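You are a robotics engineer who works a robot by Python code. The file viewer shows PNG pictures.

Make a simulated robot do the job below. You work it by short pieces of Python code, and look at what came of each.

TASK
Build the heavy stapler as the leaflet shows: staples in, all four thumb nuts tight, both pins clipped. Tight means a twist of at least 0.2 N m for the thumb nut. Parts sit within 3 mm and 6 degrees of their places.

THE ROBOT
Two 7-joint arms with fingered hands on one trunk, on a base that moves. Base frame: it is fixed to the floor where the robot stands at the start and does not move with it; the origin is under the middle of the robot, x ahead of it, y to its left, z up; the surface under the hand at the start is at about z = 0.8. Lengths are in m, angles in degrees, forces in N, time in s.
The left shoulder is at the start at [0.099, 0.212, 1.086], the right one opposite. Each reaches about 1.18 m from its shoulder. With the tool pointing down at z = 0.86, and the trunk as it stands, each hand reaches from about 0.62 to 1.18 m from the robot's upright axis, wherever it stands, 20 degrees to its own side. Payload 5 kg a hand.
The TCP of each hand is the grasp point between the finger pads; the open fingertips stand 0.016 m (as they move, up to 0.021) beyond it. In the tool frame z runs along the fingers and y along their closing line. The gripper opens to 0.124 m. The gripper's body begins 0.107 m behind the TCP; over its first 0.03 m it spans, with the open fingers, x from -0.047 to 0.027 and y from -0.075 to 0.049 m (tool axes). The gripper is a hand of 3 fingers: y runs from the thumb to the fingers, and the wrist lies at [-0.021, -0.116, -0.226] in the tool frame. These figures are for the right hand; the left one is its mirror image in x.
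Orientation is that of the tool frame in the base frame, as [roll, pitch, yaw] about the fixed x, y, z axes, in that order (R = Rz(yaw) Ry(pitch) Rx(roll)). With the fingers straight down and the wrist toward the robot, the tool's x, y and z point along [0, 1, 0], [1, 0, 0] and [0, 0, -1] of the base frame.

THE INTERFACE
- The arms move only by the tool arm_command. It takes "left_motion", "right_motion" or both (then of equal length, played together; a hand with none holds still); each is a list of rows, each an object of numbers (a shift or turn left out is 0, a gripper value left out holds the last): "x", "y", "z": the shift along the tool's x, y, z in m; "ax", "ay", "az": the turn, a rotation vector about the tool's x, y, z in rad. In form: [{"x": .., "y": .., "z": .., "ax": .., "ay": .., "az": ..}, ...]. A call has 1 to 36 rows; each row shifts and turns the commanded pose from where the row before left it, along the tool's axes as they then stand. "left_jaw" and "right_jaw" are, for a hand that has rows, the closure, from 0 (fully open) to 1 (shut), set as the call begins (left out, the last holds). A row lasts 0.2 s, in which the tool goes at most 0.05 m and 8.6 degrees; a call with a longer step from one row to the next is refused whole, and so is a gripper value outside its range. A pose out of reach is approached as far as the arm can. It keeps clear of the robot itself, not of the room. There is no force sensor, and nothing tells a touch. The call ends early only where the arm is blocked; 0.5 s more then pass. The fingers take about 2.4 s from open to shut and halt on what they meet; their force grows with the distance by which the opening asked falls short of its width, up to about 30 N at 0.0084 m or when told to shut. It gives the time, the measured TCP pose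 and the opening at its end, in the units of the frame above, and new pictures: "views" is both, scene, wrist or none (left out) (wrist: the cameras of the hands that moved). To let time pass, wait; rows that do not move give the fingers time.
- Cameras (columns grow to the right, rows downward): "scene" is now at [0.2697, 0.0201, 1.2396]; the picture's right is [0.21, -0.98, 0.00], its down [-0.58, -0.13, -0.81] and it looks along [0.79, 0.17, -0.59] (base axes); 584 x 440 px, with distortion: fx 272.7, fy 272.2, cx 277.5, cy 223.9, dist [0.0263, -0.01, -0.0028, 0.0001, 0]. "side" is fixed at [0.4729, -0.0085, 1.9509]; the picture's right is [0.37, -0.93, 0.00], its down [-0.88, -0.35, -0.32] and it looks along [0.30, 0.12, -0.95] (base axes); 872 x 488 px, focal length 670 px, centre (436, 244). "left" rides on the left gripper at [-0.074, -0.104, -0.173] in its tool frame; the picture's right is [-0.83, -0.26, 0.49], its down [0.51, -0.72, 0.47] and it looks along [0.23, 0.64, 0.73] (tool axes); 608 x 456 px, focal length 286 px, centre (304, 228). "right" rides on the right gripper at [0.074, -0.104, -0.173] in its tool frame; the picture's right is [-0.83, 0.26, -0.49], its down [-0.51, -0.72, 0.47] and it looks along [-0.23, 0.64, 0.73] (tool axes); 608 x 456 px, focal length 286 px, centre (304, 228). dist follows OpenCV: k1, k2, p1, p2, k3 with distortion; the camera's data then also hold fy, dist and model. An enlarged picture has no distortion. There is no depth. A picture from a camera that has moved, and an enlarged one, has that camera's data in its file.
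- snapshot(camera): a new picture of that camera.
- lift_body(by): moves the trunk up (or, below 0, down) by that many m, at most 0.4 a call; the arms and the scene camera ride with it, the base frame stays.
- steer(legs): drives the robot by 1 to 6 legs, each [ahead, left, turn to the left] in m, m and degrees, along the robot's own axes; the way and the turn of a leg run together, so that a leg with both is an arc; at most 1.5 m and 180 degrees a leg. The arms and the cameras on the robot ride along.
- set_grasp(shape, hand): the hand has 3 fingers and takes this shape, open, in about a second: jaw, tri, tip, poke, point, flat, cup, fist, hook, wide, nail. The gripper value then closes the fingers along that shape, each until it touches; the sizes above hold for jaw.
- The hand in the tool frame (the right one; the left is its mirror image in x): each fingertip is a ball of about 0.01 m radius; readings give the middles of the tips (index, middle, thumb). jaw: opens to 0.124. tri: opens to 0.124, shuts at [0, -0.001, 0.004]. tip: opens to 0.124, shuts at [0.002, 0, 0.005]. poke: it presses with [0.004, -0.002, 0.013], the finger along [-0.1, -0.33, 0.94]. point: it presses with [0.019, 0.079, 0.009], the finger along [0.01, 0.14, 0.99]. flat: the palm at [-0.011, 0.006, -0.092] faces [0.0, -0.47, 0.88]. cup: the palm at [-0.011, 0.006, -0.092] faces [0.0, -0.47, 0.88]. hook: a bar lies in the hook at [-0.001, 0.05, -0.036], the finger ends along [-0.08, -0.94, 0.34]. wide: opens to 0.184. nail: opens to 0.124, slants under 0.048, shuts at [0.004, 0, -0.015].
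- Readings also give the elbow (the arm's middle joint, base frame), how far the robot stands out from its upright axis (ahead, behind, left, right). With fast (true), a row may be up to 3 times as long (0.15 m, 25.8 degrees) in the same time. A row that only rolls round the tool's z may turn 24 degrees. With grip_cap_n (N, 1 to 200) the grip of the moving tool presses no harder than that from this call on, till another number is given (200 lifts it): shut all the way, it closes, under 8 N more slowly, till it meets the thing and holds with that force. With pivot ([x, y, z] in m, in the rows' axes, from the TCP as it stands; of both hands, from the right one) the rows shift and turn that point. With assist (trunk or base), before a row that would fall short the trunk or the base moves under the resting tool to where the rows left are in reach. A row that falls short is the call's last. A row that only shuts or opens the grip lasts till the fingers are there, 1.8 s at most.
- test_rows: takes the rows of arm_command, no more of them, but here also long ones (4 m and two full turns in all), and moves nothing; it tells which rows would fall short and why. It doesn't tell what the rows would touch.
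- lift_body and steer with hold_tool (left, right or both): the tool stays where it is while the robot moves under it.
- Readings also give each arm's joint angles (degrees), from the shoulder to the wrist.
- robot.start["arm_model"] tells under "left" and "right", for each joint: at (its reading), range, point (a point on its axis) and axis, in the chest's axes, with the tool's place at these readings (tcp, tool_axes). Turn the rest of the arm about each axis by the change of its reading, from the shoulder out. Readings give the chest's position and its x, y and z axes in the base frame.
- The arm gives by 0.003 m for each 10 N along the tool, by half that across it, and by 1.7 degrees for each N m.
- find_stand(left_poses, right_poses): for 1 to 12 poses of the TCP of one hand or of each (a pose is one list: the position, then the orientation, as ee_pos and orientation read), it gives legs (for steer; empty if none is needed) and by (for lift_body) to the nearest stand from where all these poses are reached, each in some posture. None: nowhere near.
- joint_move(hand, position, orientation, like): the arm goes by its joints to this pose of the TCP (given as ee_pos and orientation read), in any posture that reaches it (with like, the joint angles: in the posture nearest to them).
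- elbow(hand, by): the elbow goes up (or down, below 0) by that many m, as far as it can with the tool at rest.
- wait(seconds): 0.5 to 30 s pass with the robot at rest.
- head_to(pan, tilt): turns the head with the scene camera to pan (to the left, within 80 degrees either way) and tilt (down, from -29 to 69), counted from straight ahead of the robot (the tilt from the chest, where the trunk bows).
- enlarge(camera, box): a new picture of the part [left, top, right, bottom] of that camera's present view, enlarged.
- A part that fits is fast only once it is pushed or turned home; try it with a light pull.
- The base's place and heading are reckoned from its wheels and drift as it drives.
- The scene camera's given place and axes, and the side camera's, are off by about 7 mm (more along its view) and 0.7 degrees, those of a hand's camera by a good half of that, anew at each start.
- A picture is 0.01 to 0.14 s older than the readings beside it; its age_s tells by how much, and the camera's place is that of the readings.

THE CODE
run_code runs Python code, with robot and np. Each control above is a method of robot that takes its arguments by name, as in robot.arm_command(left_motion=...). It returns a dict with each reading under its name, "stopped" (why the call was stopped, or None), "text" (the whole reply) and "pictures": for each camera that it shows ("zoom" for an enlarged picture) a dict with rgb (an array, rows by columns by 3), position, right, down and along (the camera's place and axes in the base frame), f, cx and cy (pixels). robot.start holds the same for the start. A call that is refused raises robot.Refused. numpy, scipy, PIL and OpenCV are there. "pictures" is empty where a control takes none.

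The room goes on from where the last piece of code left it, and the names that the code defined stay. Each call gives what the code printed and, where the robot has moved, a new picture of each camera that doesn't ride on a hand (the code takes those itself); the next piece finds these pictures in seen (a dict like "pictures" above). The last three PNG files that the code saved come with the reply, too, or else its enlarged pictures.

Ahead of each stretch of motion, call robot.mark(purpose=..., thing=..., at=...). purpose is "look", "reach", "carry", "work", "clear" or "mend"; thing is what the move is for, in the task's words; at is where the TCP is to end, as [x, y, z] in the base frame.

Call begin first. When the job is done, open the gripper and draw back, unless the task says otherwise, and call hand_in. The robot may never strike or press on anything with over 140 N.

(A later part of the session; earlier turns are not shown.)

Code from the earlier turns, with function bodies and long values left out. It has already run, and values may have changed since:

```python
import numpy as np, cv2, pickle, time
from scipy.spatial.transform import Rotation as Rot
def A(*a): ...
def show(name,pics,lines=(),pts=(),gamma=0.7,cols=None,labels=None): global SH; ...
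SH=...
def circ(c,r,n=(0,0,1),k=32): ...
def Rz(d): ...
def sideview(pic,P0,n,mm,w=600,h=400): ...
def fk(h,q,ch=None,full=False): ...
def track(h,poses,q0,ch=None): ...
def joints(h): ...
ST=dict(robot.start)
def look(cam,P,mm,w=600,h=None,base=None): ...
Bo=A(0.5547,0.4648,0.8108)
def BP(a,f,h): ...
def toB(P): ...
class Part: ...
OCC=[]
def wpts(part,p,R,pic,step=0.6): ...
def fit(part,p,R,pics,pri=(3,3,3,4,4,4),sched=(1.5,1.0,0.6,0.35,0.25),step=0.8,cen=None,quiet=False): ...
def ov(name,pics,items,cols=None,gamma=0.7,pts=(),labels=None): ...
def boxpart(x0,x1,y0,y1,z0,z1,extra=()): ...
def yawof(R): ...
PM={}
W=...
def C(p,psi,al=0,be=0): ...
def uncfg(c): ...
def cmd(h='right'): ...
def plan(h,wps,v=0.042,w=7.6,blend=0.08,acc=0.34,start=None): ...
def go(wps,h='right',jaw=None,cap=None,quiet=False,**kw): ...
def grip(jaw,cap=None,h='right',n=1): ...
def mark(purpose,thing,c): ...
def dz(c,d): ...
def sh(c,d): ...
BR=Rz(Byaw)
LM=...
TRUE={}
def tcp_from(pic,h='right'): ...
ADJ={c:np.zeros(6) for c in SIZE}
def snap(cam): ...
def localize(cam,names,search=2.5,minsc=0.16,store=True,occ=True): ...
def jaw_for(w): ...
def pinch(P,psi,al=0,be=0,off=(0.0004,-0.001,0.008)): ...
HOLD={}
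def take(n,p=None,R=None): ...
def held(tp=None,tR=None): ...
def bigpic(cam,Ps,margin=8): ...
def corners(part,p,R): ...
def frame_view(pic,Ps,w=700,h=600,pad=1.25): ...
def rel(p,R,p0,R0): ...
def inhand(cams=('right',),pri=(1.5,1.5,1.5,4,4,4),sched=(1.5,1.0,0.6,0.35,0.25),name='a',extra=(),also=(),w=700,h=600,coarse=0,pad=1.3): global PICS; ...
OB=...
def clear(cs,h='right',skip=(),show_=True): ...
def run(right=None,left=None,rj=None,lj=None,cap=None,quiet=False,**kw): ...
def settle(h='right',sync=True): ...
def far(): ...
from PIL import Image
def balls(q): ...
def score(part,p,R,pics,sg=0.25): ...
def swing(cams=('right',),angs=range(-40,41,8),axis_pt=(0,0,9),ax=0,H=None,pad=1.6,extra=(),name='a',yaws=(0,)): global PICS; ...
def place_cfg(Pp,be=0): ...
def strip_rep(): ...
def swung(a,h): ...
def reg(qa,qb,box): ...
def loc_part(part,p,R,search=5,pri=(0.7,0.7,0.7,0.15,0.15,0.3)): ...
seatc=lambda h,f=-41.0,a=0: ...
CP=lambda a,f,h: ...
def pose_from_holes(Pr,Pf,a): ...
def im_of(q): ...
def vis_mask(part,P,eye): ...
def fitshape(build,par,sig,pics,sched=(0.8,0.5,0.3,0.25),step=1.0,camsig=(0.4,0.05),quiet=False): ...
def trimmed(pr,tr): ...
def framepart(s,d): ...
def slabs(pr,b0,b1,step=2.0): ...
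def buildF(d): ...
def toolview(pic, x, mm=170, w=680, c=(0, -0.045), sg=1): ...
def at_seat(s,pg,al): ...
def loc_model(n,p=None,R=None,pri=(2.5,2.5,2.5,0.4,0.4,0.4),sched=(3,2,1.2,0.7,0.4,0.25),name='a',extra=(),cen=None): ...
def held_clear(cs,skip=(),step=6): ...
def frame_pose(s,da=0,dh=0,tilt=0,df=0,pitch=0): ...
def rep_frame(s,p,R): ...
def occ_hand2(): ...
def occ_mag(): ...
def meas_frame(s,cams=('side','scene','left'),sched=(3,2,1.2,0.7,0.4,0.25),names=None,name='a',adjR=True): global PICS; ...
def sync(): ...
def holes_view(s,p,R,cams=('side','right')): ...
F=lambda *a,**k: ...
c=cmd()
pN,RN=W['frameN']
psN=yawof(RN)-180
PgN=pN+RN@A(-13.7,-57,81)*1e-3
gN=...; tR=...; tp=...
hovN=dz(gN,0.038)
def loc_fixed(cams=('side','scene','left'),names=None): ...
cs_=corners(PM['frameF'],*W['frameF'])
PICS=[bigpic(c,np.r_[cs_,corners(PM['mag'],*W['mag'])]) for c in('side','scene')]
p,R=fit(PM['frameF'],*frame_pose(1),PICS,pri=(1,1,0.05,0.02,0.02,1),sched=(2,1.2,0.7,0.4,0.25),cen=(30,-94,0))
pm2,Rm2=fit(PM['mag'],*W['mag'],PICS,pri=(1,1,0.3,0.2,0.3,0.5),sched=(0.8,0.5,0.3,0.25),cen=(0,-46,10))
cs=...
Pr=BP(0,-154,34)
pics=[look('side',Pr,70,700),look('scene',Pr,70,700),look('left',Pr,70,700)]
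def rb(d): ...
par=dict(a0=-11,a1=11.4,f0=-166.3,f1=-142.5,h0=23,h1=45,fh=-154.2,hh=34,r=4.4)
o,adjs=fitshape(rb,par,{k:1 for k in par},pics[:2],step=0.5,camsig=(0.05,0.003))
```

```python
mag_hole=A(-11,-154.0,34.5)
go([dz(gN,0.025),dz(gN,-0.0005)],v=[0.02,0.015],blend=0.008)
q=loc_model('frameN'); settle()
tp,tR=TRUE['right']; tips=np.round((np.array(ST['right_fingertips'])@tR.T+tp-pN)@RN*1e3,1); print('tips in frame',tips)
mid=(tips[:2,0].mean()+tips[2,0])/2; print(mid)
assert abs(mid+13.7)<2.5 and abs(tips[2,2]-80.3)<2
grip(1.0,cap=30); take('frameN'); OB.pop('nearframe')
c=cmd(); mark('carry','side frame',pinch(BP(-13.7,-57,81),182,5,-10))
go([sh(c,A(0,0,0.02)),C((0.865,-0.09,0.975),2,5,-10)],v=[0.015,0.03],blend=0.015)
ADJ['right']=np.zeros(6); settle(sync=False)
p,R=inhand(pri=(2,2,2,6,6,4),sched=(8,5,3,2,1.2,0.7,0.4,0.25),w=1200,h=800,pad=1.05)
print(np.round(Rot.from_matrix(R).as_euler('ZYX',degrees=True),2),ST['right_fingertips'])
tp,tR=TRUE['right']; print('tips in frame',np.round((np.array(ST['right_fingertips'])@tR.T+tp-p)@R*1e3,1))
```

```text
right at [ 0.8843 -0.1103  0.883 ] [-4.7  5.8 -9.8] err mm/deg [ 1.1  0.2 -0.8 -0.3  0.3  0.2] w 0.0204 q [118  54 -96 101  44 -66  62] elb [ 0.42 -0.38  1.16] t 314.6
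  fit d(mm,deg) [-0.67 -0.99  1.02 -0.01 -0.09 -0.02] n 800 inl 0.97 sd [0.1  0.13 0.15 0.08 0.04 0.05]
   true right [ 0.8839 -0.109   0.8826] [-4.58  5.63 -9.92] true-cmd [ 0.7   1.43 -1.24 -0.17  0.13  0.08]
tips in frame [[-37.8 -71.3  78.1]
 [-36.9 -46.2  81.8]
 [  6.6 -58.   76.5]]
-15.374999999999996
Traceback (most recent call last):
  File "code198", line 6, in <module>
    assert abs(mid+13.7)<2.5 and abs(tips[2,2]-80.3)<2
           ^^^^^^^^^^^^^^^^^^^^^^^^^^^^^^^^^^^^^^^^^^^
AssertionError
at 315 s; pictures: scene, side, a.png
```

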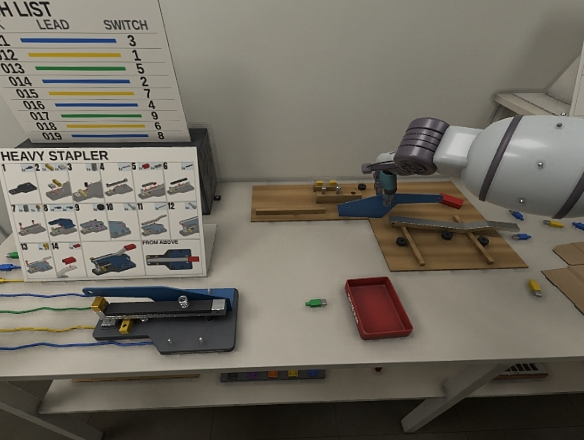

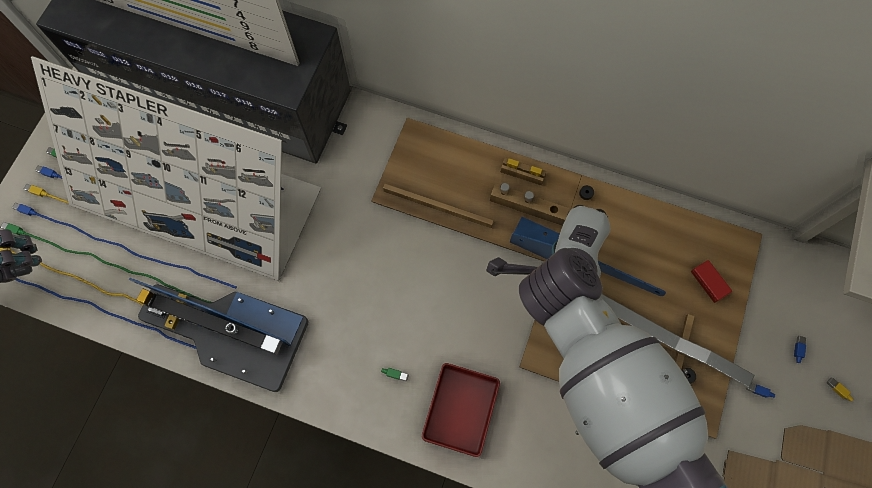

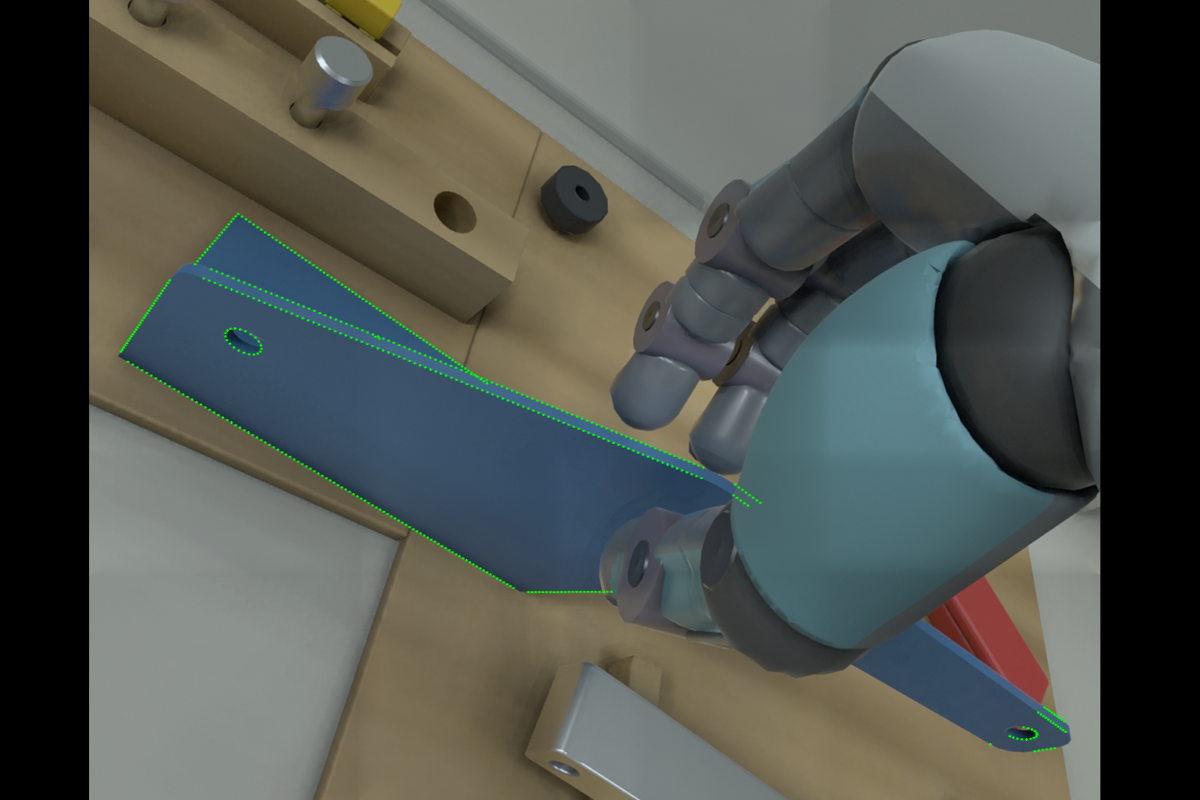

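```python
go([sh(gN,A(0,-0.0005,0.0003))],v=0.01)
grip(1.0,cap=30); TRUE['right']=uncfg(cmd()); take('frameN'); OB.pop('nearframe')
c=cmd(); mark('carry','side frame',pinch(BP(-13.7,-57,81),182,5,-10))
go([sh(c,A(0,0,0.02)),C((0.865,-0.09,0.975),2,5,-10)],v=[0.015,0.03],blend=0.015)
ADJ['right']=np.zeros(6); settle(sync=False)
p,R=inhand(pri=(2,2,2,6,6,4),sched=(8,5,3,2,1.2,0.7,0.4,0.25),w=1200,h=800,pad=1.05)
print(np.round(Rot.from_matrix(R).as_euler('ZYX',degrees=True),2),ST['right_fingertips'])
tp,tR=TRUE['right']; print('tips in frame',np.round((np.array(ST['right_fingertips'])@tR.T+tp-p)@R*1e3,1))
```

```text
right at [ 0.8839 -0.1121  0.8838] [-4.6  5.9 -9.8] err mm/deg [ 0.7 -1.1 -0.8 -0.2  0.4  0.2] w 0.0204 q [118  54 -96 101  44 -66  61] elb [ 0.42 -0.38  1.16] t 315.0
right at [ 0.8837 -0.112   0.8861] [-4.6  5.9 -9.8] err mm/deg [ 0.5 -1.   1.5 -0.2  0.4  0.2] w 0.0000 q [118  54 -96 101  44 -66  61] elb [ 0.42 -0.38  1.16] t 316.9
   tips [[12.0, 7.3, 4.7], [-10.8, 7.5, 3.7], [-0.4, -9.8, 2.7]]
right at [ 0.8636 -0.0915  0.9756] [  1.8   5.4 -10.4] err mm/deg [-1.4 -1.5  0.6 -0.2  0.4 -0.4] w 0.0000 q [124  56 -93 106  52 -69  53] elb [ 0.41 -0.39  1.2 ] t 318.6
   true right [ 0.8628 -0.0905  0.9757] [  1.92   5.41 -10.44] true-cmd [-2.19 -0.47  0.69 -0.08  0.41 -0.44]
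  fit d(mm,deg) [ 2.7   0.12  0.42 -2.33  1.7   0.81] n 732 inl 0.93 sd [0.09 0.12 0.16 0.09 0.04 0.06]
   in tool [-45.46 -21.35  89.24] in base [ 274.38 -626.68   83.7    -2.92   -4.22 -179.26]
[-177.34   -1.88    2.69] [[0.012, 0.0073, 0.0047], [-0.0108, 0.0075, 0.0037], [-0.0004, -0.0098, 0.0027]]
tips in frame [[-20.1 -67.9  79.1]
 [-19.4 -45.5  83.1]
 [ -2.5 -56.2  80.5]]
at 319 s; pictures: scene, side, a.png
```

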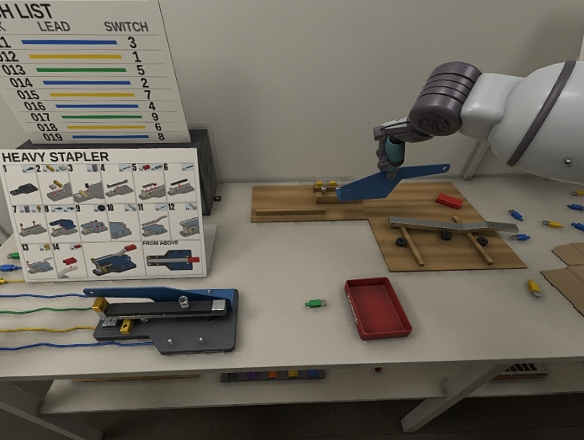

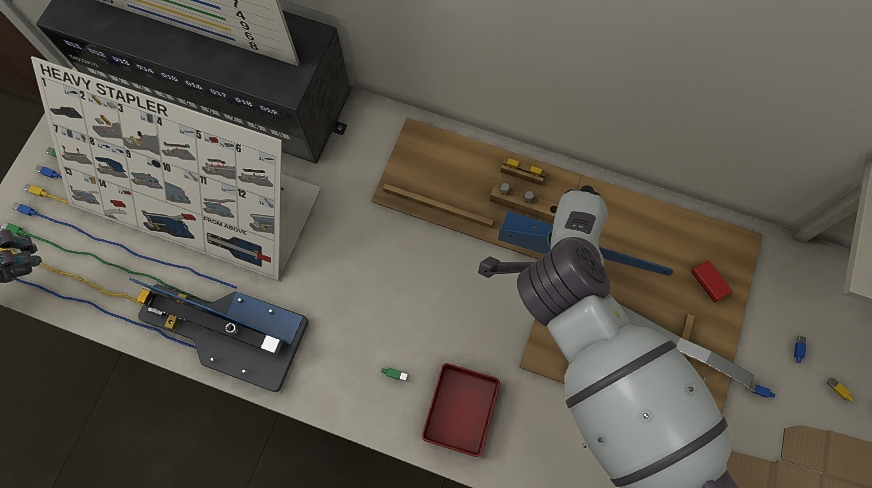

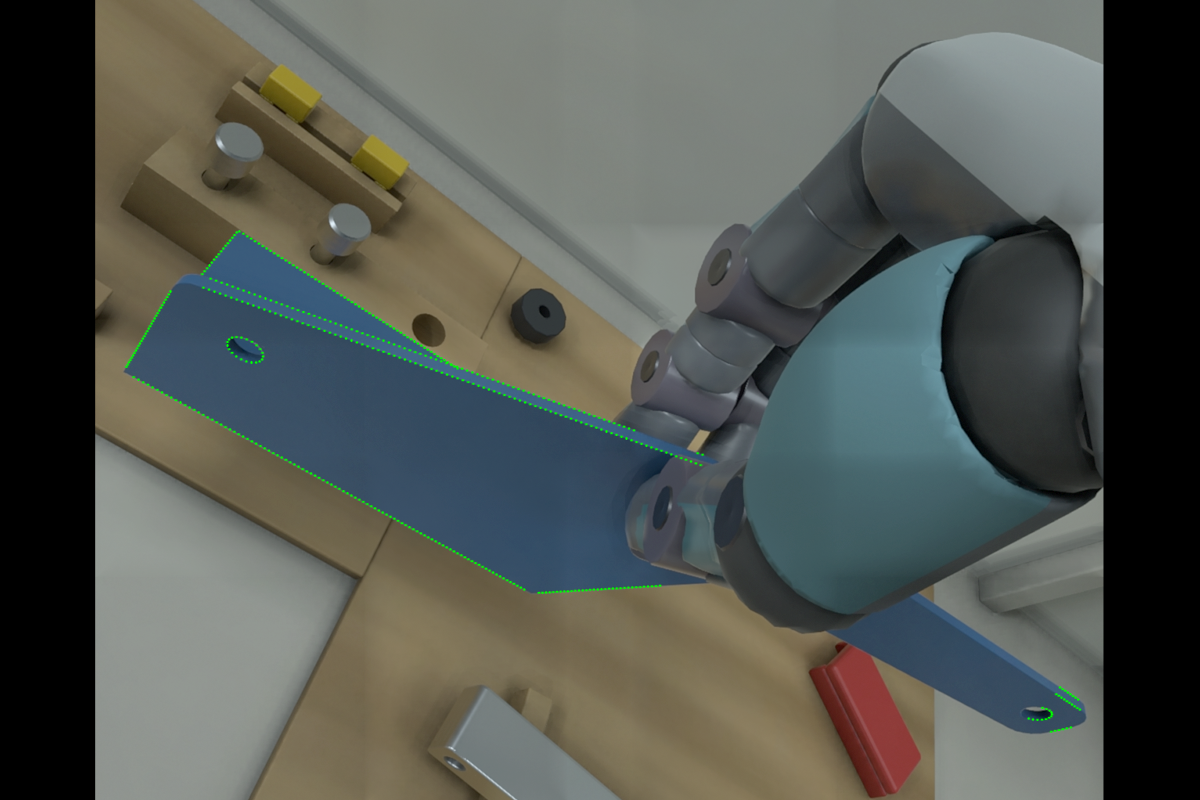

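```python
far()
hv=F(-1,13,28,4); hi=F(-1,20,88,4,df=-35); print(hv,hi)
w2=[C((0.80,-0.02,0.995),40,5,-10),C((0.60,0.2,0.995),165,4,-8),hi,hv]
cs=plan('right',w2,blend=[0.1,0.1,0.03],v=[0.036,0.036,0.036,0.02],w=7.0); clear(cs); held_clear(cs); print(len(cs))
run(right=cs); print(ST['right_fingertips'])
NM={'side':['studFF','studFR'],'scene':['anvil'],'left':['magF','anvil']}
show('b',[look(c,BP(-20,-60,40),330,800,560) for c in('side','scene','left','right')],cols=2)
```

```text
[  0.526    0.4071   0.9259 180.9571   3.2516  -7.7753] [  0.5203   0.3718   0.9859 180.9571   3.2516  -7.7753]
   clear {'magazine': (0.03, 'tip', 33), 'frameFseat': (0.033, 'tip', 33)} q [115   7 -88  94 125 -88 -97] ikerr 0.0
   held clear {'leaflet': (0.094, 22), 'table': (0.043, 33), 'tray': (0.087, 11), 'magazine': (0.014, 33), 'frameFseat': (0.008, 26)}
34
right at [0.5265 0.4041 0.927 ] [180.7   3.4  -7.9] err mm/deg [ 0.5 -3.   1.1 -0.3  0.2 -0.2] w 0.0000 q [116   8 -87  94 126 -88 -96] elb [ 0.59 -0.04  1.13] t 325.7
[[0.0137, 0.0075, 0.005], [-0.0103, 0.0083, 0.004], [-0.0004, -0.0098, 0.0027]]
at 326 s; pictures: scene, side, b.png
```

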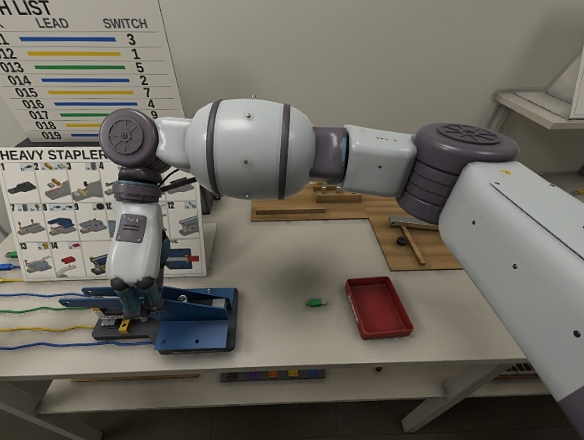

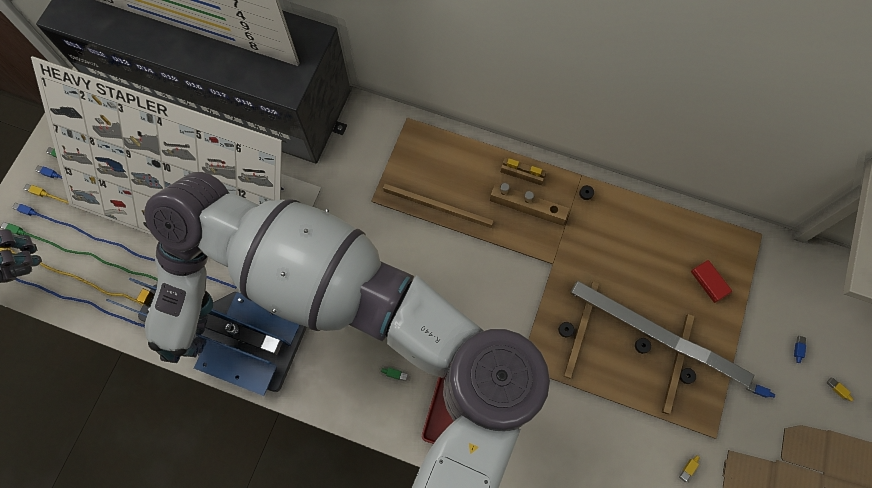

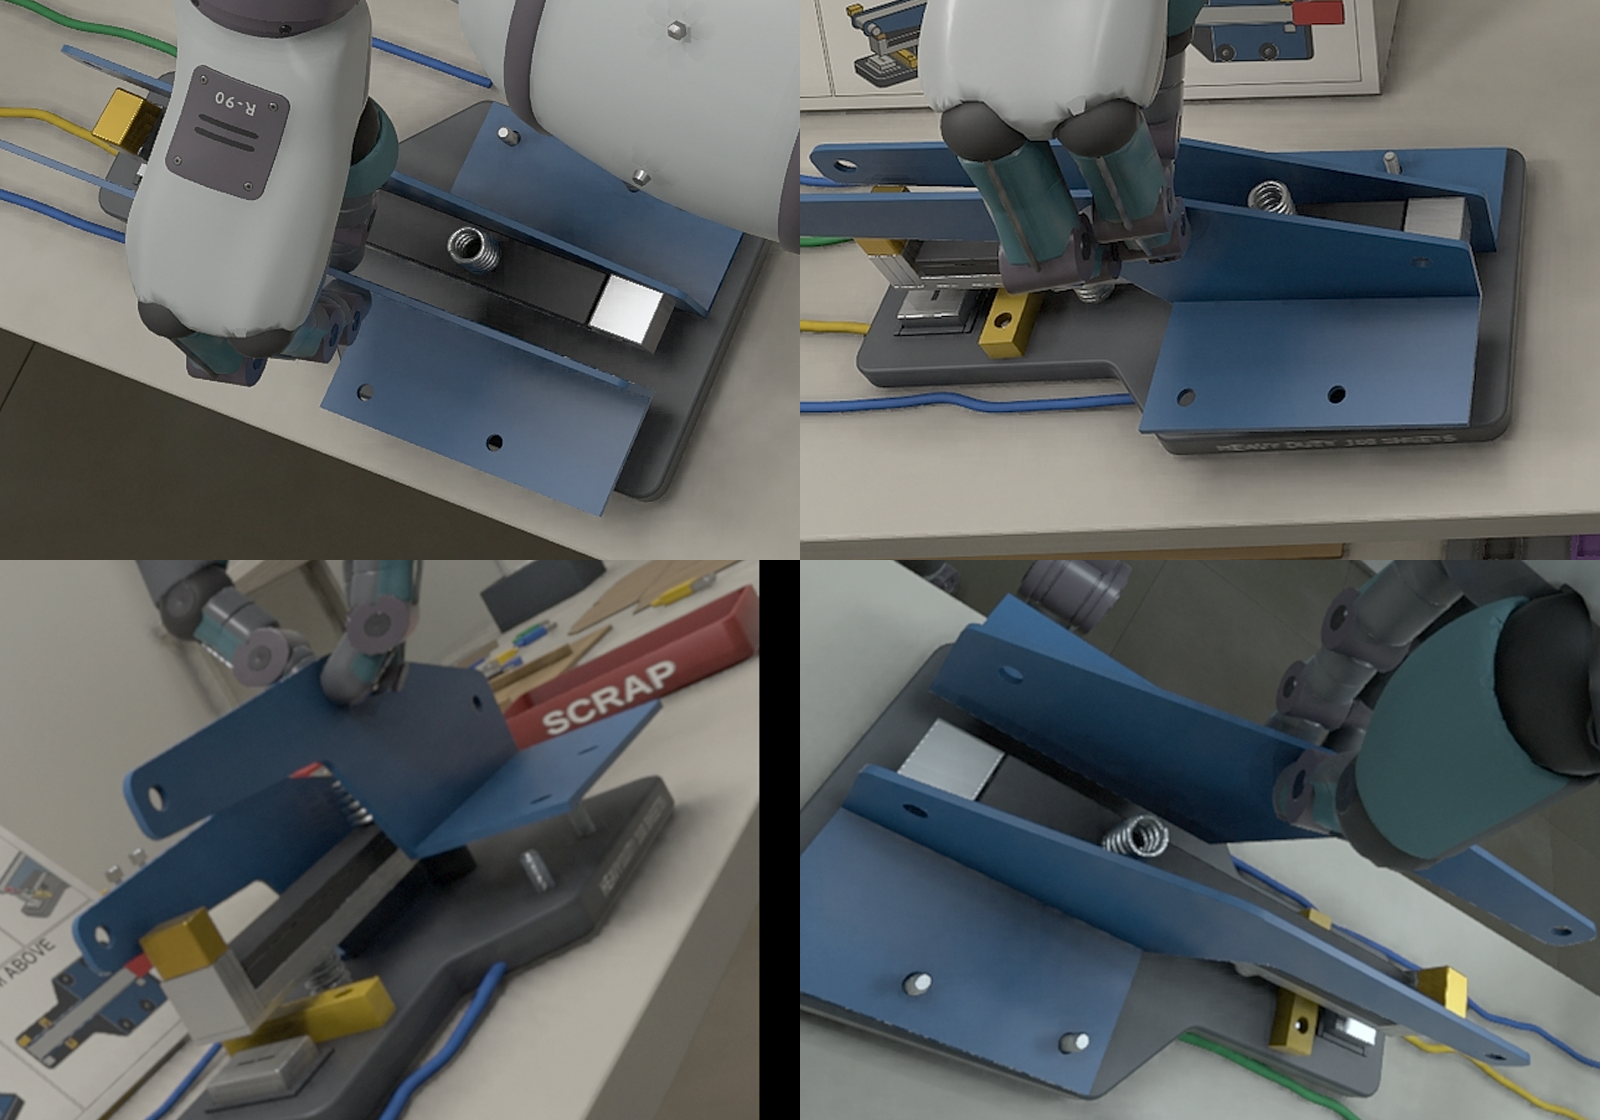

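```python
s13=open('mylib13.py').read()
s13=s13.replace("np.tile([camsig[0]]*3+[camsig[1]]*3,len(pics))]","np.concatenate([[c[0]]*3+[c[1]]*3 for c in (camsig if isinstance(camsig,list) else [camsig]*len(pics))])]")
s13=s13.replace("def verts(items): return np.concatenate([np.concatenate(pt.L)*1e-3@R.T+p for pt,p,R in items])","def verts(items): return np.concatenate([np.concatenate(pt.L)*1e-3@R.T+p for pt,p,R in items if pt.L])")
open('mylib13.py','w').write(s13); exec(s13)
src='''
CS={'side':(0.15,0.01),'scene':(0.5,0.08),'left':(1.5,0.15),'right':(2.0,0.4)}
def moved(p,R,cen,d):
    c0=p+R@np.asarray(cen,float)*1e-3; R2=Rot.from_rotvec(np.radians([d['rx'],d['ry'],d['rz']])).as_matrix()@R
    return c0+A(d['x'],d['y'],d['z'])*1e-3-R2@np.asarray(cen,float)*1e-3,R2
def joint(part,p,R,cen,fixed,cams,area,pri=(2,2,2,3,3,3),sched=(3,2,1.2,0.7,0.4,0.25),step=1.2,pics=None):
    """pose of one part and the cameras' places, against parts that stand fixed"""
    global PICS
    if pics is None: PICS=[bigpic(c,area) for c in cams]
    else: PICS=pics
    ks=('x','y','z','rx','ry','rz'); par=dict.fromkeys(ks,0.)
    o,adjs=fitshape(lambda d:[(part,*moved(p,R,cen,d))]+fixed,par,dict(zip(ks,np.maximum(pri,1e-3))),PICS,sched=sched,step=step,camsig=[CS[c] for c in cams])
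    for q,a,c in zip(PICS,adjs,cams): q.adj=a; ADJ[c]=a.copy()
    if 'right' in cams: TRUE['right']=tcp_from(PICS[list(cams).index('right')])
    return moved(p,R,cen,o)
def solid(*boxes): return Part([],list(boxes))
def ovs(name,pics,items,cols=None,gamma=0.7,pts=()):
    """overlay with parts hiding each other"""
    show(name,pics,cols=cols,gamma=gamma,pts=pts); im=np.array(Image.open(name+'.png')); CC=[(0,255,0),(255,0,255),(0,255,255),(255,128,0)]
    for pic,x,y,w,h in SH[name]:
        eye=getattr(pic,'src',pic).pose()[0]
        for j,(part,p,R) in enumerate(items):
            if not part.L: continue
            pp_,RR=pic.pose(); mmpx=max(((p-pp_)@RR)[2],0.05)/pic.f*1e3; P,_=wpts(part,p,R,pic,max(4*mmpx,0.15))
            if len(P)==0: continue
            X=P*1e-3@R.T+p; v=np.ones(len(X),bool)
            for pt2,p2,R2 in items:
                if pt2 is not part or p2 is not p: v&=vis_mask(pt2,(X-p2)@R2*1e3,(eye-p2)@R2*1e3)
            uv=pic.proj(X[v])-0.5; k=(uv[:,0]>0)&(uv[:,0]<pic.rgb.shape[1]-1)&(uv[:,1]>0)&(uv[:,1]<pic.rgb.shape[0]-1)
            for u,v in uv[k]: cv2.circle(im,(int(round((u+x)*8)),int(round((v+y)*8))),5,CC[min(j,1) if j<2 else 2],-1,cv2.LINE_AA,3)
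    Image.fromarray(im).save(name+'.png')
def occ_arm():
    occ_hand2(); P=fk('right',joints('right'),None,True)[2]; el,wr=P[3],P[5]; p,R=TRUE['right']
    for s,r in((0,0.05),(0.15,0.05),(0.3,0.078),(0.45,0.08),(0.6,0.055)): OCC.append((wr+(el-wr)*s,r))
    cam=p+R@A(0.074,-0.104,-0.173); OCC[:]=[(c,r) for c,r in OCC if np.linalg.norm(c-cam)>r+0.012]
'''
open('mylib14.py','w').write(src); exec(src)
W['mag']=(pm2+A(0,0,0.0002),W['mag'][1]@Rz(-0.1))
MAGS=(solid((-11.2,11.2,-166,74,0,21.6),(-7,7,-97.5,-83.5,21,45)),*W['mag'])
def FIX(): return [(PM['frameF'],*W['frameF']),LM['studFF'],LM['studFR'],LM['studNF'],LM['studNR'],LM['bar'],LM['anvil'],(boxpart(-10.5,10.5,-6.8,6.8,0,17.5),*W['driver']),MAGS]
ADJ['right']=np.zeros(6); TRUE['right']=tcp_from(snap('right')); occ_arm()
ADJ['side']=np.zeros(6)
localize('left',['magF','anvil'],search=4.5,store=False,occ=False)
AREA=[BP(a,f,h) for a in(-82,66) for f in(-180,100) for h in(0,100)]
p,R=joint(PM['frameN'],*held(),(-14,-57,80),FIX(),('side','scene','left','right'),AREA,pri=(3,3,3,4,4,4),sched=(6,4,3,2,1.2,0.7,0.4,0.25))
take('frameN',p,R); rep_frame(-1,p,R); print(rel(p,R,Bo,BR)); settle(sync=False)
ovs('a',[frame_view(q,AREA,800,560,1.0) for q in PICS],[(PM['frameN'],p,R)]+FIX(),cols=2)
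```

```text
left  magF(-2.33,0.81|0.30) anvil(-2.25,0.02|0.27)
   adj left [ 0.83 -0.38 -1.41] [0.04 0.1  0.07] res {'magF': 0.33, 'anvil': 0.31}
  n 7192 inl 0.72 {'x': '0.19~0.03', 'y': '0.95~0.06', 'z': '0.63~0.05', 'rx': '0.65~0.03', 'ry': '0.53~0.03', 'rz': '-0.69~0.02'}
  cams [[0.01, -0.04, 0.01, 0.01, -0.0, -0.01], [0.25, -0.63, -1.2, -0.06, 0.03, 0.07], [-1.5, -0.69, -4.38, -0.14, -0.17, -0.05], [2.15, 1.08, 0.2, 0.14, -0.05, 0.07]]
   hole -65 [-12.37   0.54  29.92]
   hole -123 [-13.23   0.55  29.03]
   heel [-24.27 -50.02  32.6 ] [ -26.14 -174.99   30.69] nose [-26.88  81.83 112.48]
[-11.35  -0.23  34.08   0.85  -3.37  -0.88]
   true right [0.5273 0.4068 0.9276] [180.87   3.48  -7.87] true-cmd [ 1.26 -0.29  1.73 -0.09  0.22 -0.09]
at 326 s; pictures: a.png
```

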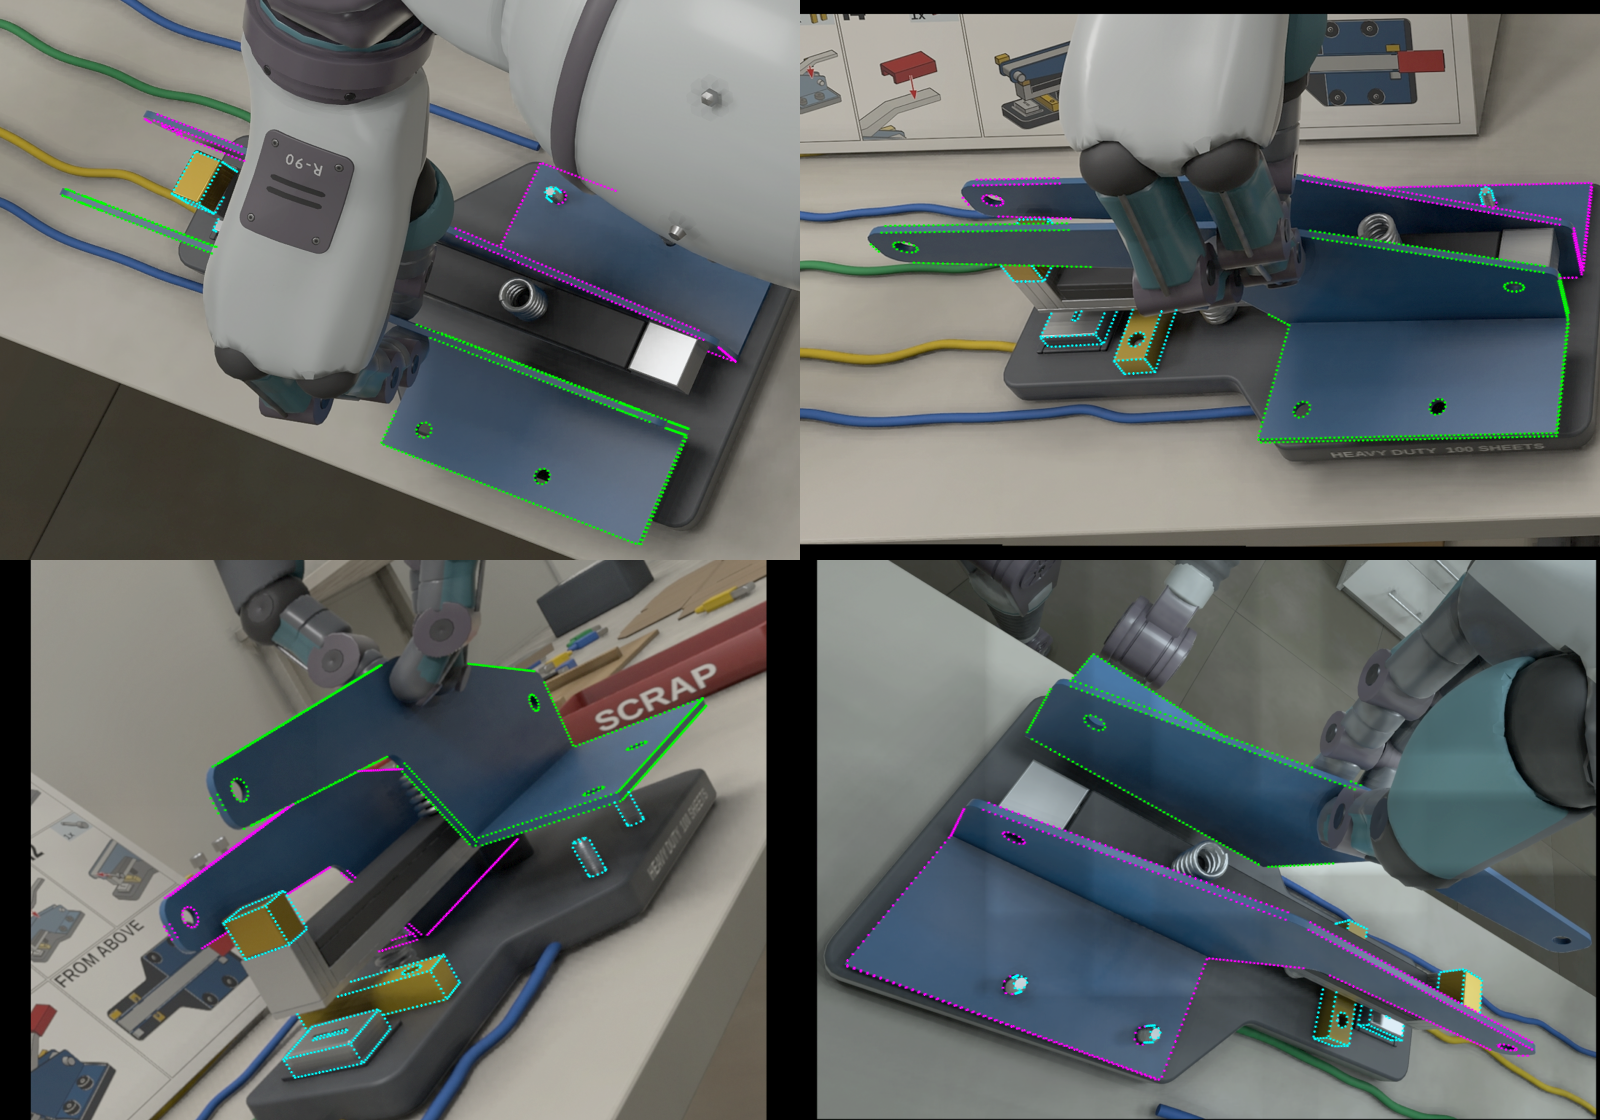

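```python
sync()
go([F(-1,0.3,18.6,4.5,df=0.1)],v=0.007,w=2)
def measN(sched=(2,1.2,0.7,0.4,0.25),cams=('side','scene','left','right')):
    ADJ['right']=np.zeros(6); TRUE['right']=tcp_from(snap('right')); occ_arm(); ADJ['side']=np.zeros(6)
    p,R=joint(PM['frameN'],*held(*uncfg(cmd())),(-14,-57,80),FIX(),cams,AREA,pri=(2,2,2,3,3,3),sched=sched)
    take('frameN',p,R); rep_frame(-1,p,R); print('   in base',rel(p,R,Bo,BR),'in tool',np.round(HOLD['p']*1e3,2)); settle(sync=False); return p,R
p,R=measN(sched=(4,3,2,1.2,0.7,0.4,0.25))
def holes_view(s,p,R,cams=('side','scene')):
    vs=[look(c,p+R@A(s*54,f,2)*1e-3,24,400) for c in cams for f in(-65,-123)]
    OCC.clear(); ov('b',vs,[LM[k] for k in(('studFF','studFR') if s>0 else ('studNF','studNR'))],cols=4,gamma=0.6)
holes_view(-1,p,R)
ql=look('left',BP(-5,-57,110),130,900)
v=sideview(ql,BP(-5,-57,110),-BR[:,1],100,800,800)
show('a',[v],lines=[np.array([BP(a,-57,h) for a,h in((13.1,60),(13.1,89.5),(16.1,89.5),(16.1,60))]),np.array([p+R@A(a,-57,h)*1e-3 for a,h in((-12.2,60),(-12.2,89.5),(-15.2,89.5),(-15.2,60))])]+[(np.array([BP(a,-57,h)-A(0,0,0.0003),BP(a,-57,h)+A(0,0,0.0003)]),2) for a in range(-40,41,10) for h in range(70,160,10)])
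```

```text
right at [0.5347 0.407  0.9146] [181.6   1.9  -7. ] err mm/deg [-2.7 -1.5 -2.3 -0.1 -0.4 -0. ] w 0.0000 q [116   7 -88  93 124 -89 -98] elb [ 0.59 -0.04  1.13] t 327.3
  n 6785 inl 0.75 {'x': '-1.12~0.03', 'y': '0.54~0.05', 'z': '-0.37~0.05', 'rx': '0.08~0.03', 'ry': '-0.20~0.03', 'rz': '0.04~0.02'}
  cams [[0.02, -0.01, -0.01, 0.0, -0.0, -0.01], [-0.04, -0.32, -0.01, -0.02, 0.0, -0.02], [0.0, -0.55, -0.2, -0.09, 0.01, -0.01], [2.01, 0.87, -0.87, 0.19, 0.02, 0.09]]
   hole -65 [-1.1   0.76 18.1 ]
   hole -123 [-1.06  0.76 18.02]
   heel [-13.3  -49.11  21.55] [ -13.21 -174.11   21.38] nose [-19.8   83.78  99.46]
   in base [-1.18  0.89 22.61  0.08 -4.7   0.04] in tool [-45.58 -22.03  88.53]
   true right [0.5363 0.4091 0.9165] [181.75   2.14  -7.  ] true-cmd [-1.18  0.52 -0.41  0.08 -0.19  0.  ]
at 327 s; pictures: scene, side, b.png, a.png
```

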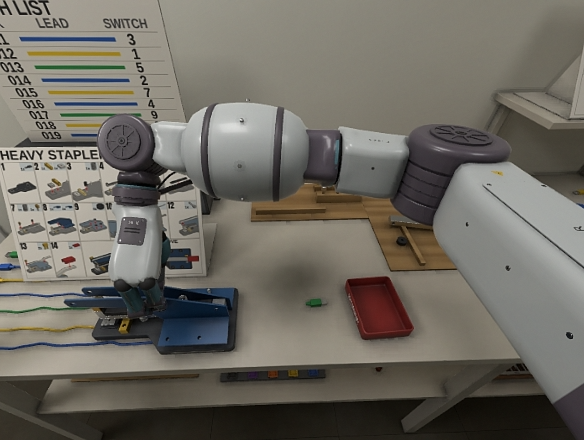

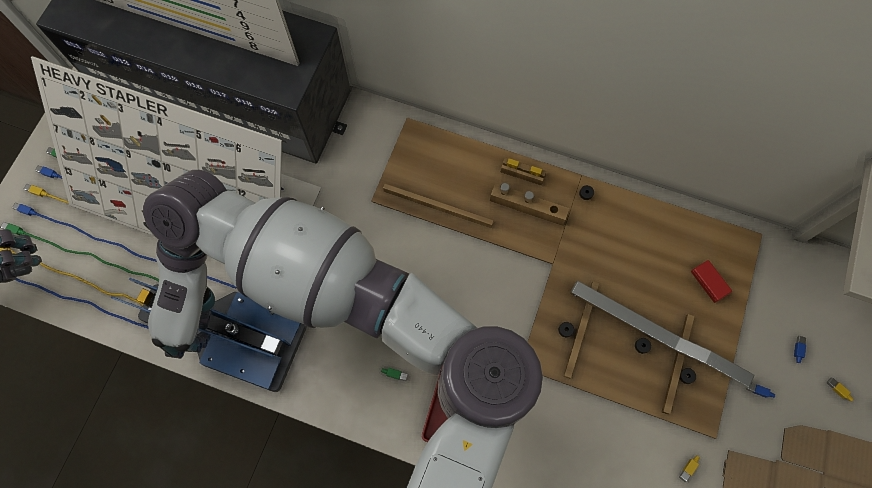

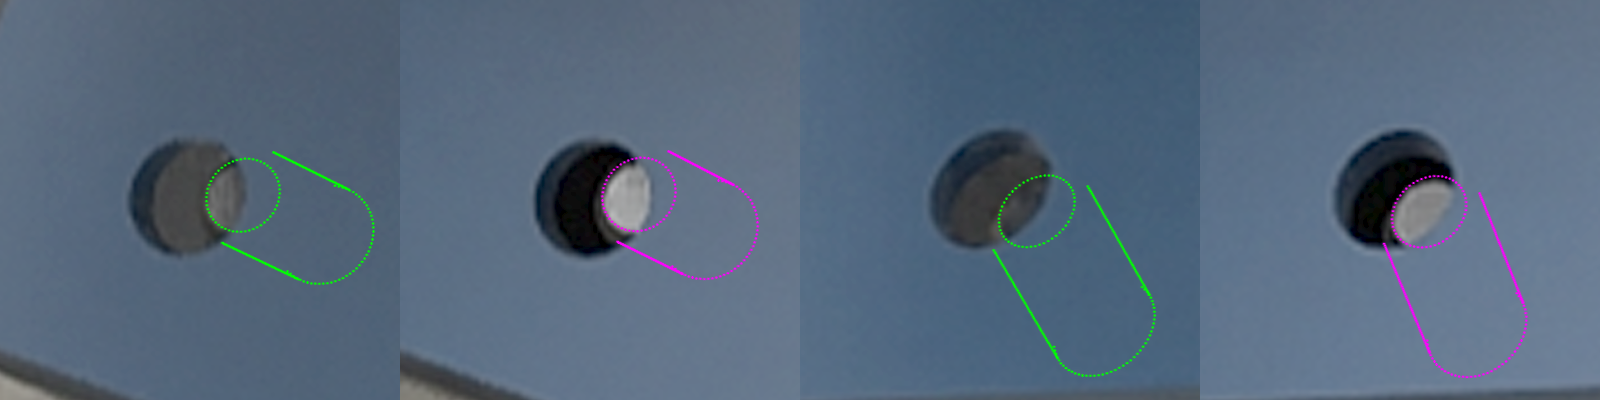

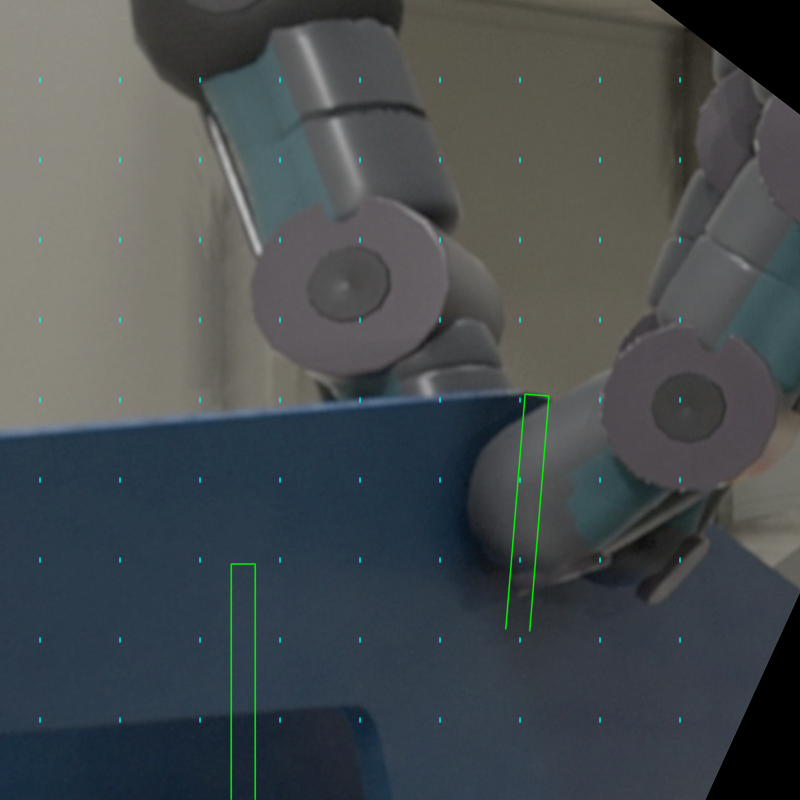

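```python
sync()
go([F(-1,0.1,17.4,4.2,df=0.0)],v=0.003,w=1)
p,R=measN(); holes_view(-1,p,R)
```

```text
right at [0.5379 0.4056 0.9144] [181.5   2.5  -7.2] err mm/deg [-0.2 -2.9 -1.  -0.2 -0.1 -0.3] w 0.0000 q [115   7 -88  92 124 -89 -98] elb [ 0.59 -0.03  1.13] t 327.9
  n 6981 inl 0.73 {'x': '0.55~0.03', 'y': '-0.58~0.05', 'z': '-0.88~0.05', 'rx': '0.35~0.03', 'ry': '0.20~0.03', 'rz': '-0.48~0.01'}
  cams [[0.03, -0.01, -0.0, 0.0, 0.0, -0.01], [-0.07, -0.16, -0.1, -0.01, 0.01, -0.02], [0.22, -0.8, -0.94, -0.13, -0.07, -0.01], [1.51, 1.13, -0.61, 0.12, 0.0, -0.08]]
   hole -65 [ 0.09  0.21 16.59]
   hole -123 [-0.4   0.22 16.23]
   heel [-11.93 -50.06  19.61] [ -12.99 -175.05   18.82] nose [-16.27  82.49  98.25]
   in base [ 0.66 -0.17 20.77  0.34 -4.01 -0.5 ] in tool [-45.51 -22.24  88.39]
   true right [0.5386 0.4079 0.9145] [181.71   2.64  -7.2 ] true-cmd [ 0.53 -0.56 -0.97 -0.   -0.   -0.28]
at 328 s; pictures: scene, side, b.png
```

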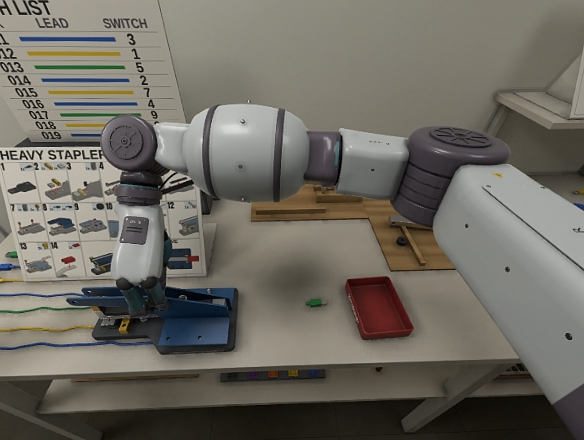

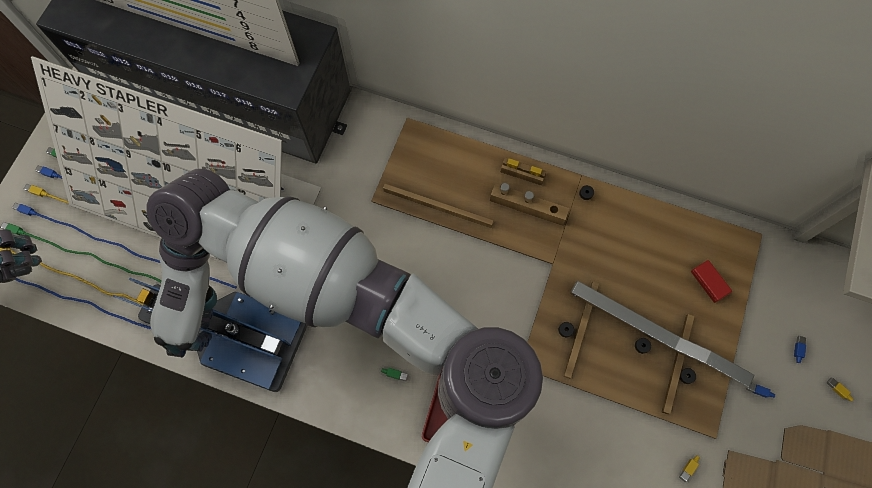

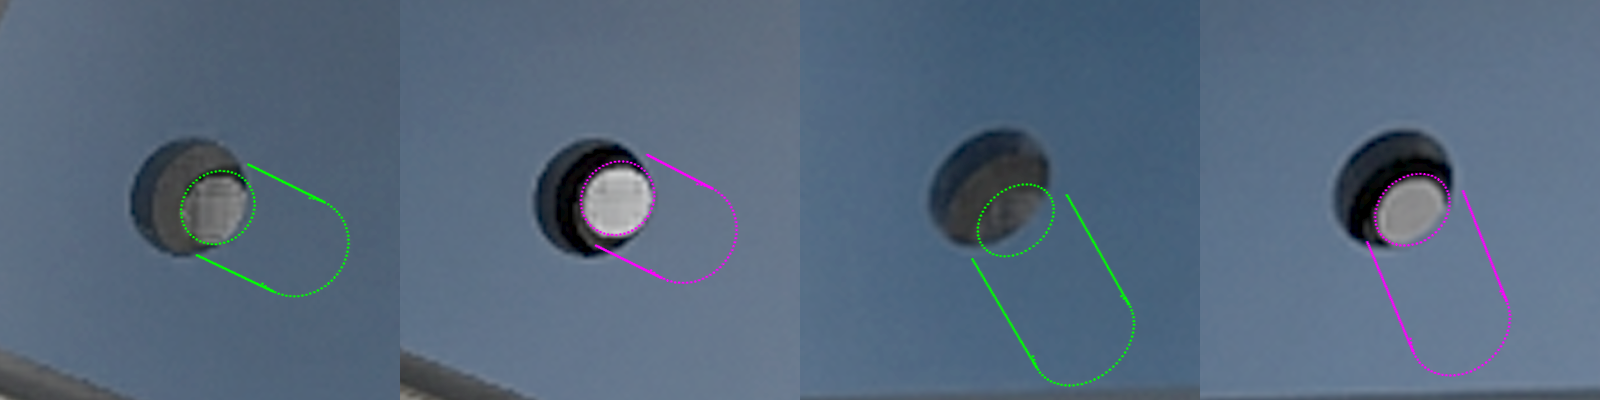

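```python
sync()
go([F(-1,0.05,15,4.0,df=0.1),F(-1,0.0,7,3.3,df=0.1)],v=[0.002,0.0035],blend=0.001,w=1)
p,R=measN(); holes_view(-1,p,R)
```

```text
right at [0.5382 0.4071 0.9033] [182.2   2.9  -6.9] err mm/deg [-1.3 -1.6 -1.1  0.  -0.4 -0.1] w 0.0000 q [115   6 -89  92 124 -90 -99] elb [ 0.59 -0.03  1.13] t 329.0
  n 6768 inl 0.74 {'x': '0.20~0.03', 'y': '-0.39~0.05', 'z': '-0.30~0.05', 'rx': '0.12~0.03', 'ry': '-0.17~0.03', 'rz': '-0.14~0.02'}
  cams [[0.02, -0.02, -0.02, 0.0, -0.0, -0.01], [-0.11, -0.04, 0.01, -0.0, 0.01, 0.0], [-0.41, -0.12, 0.45, -0.04, 0.08, -0.02], [1.8, -0.02, -1.08, 0.13, 0.01, 0.04]]
   hole -65 [ 0.41 -0.05  6.58]
   hole -123 [ 0.27 -0.05  6.47]
   heel [-11.68 -50.06   9.14] [ -11.98 -175.05    8.9 ] nose [-16.09  82.8   87.25]
   in base [ 0.62 -0.09  9.98  0.11 -3.47 -0.14] in tool [-45.54 -22.51  88.32]
   true right [0.5396 0.4082 0.9041] [182.21   3.17  -6.92] true-cmd [ 0.07 -0.44 -0.33  0.04 -0.18 -0.08]
at 329 s; pictures: scene, side, b.png
```

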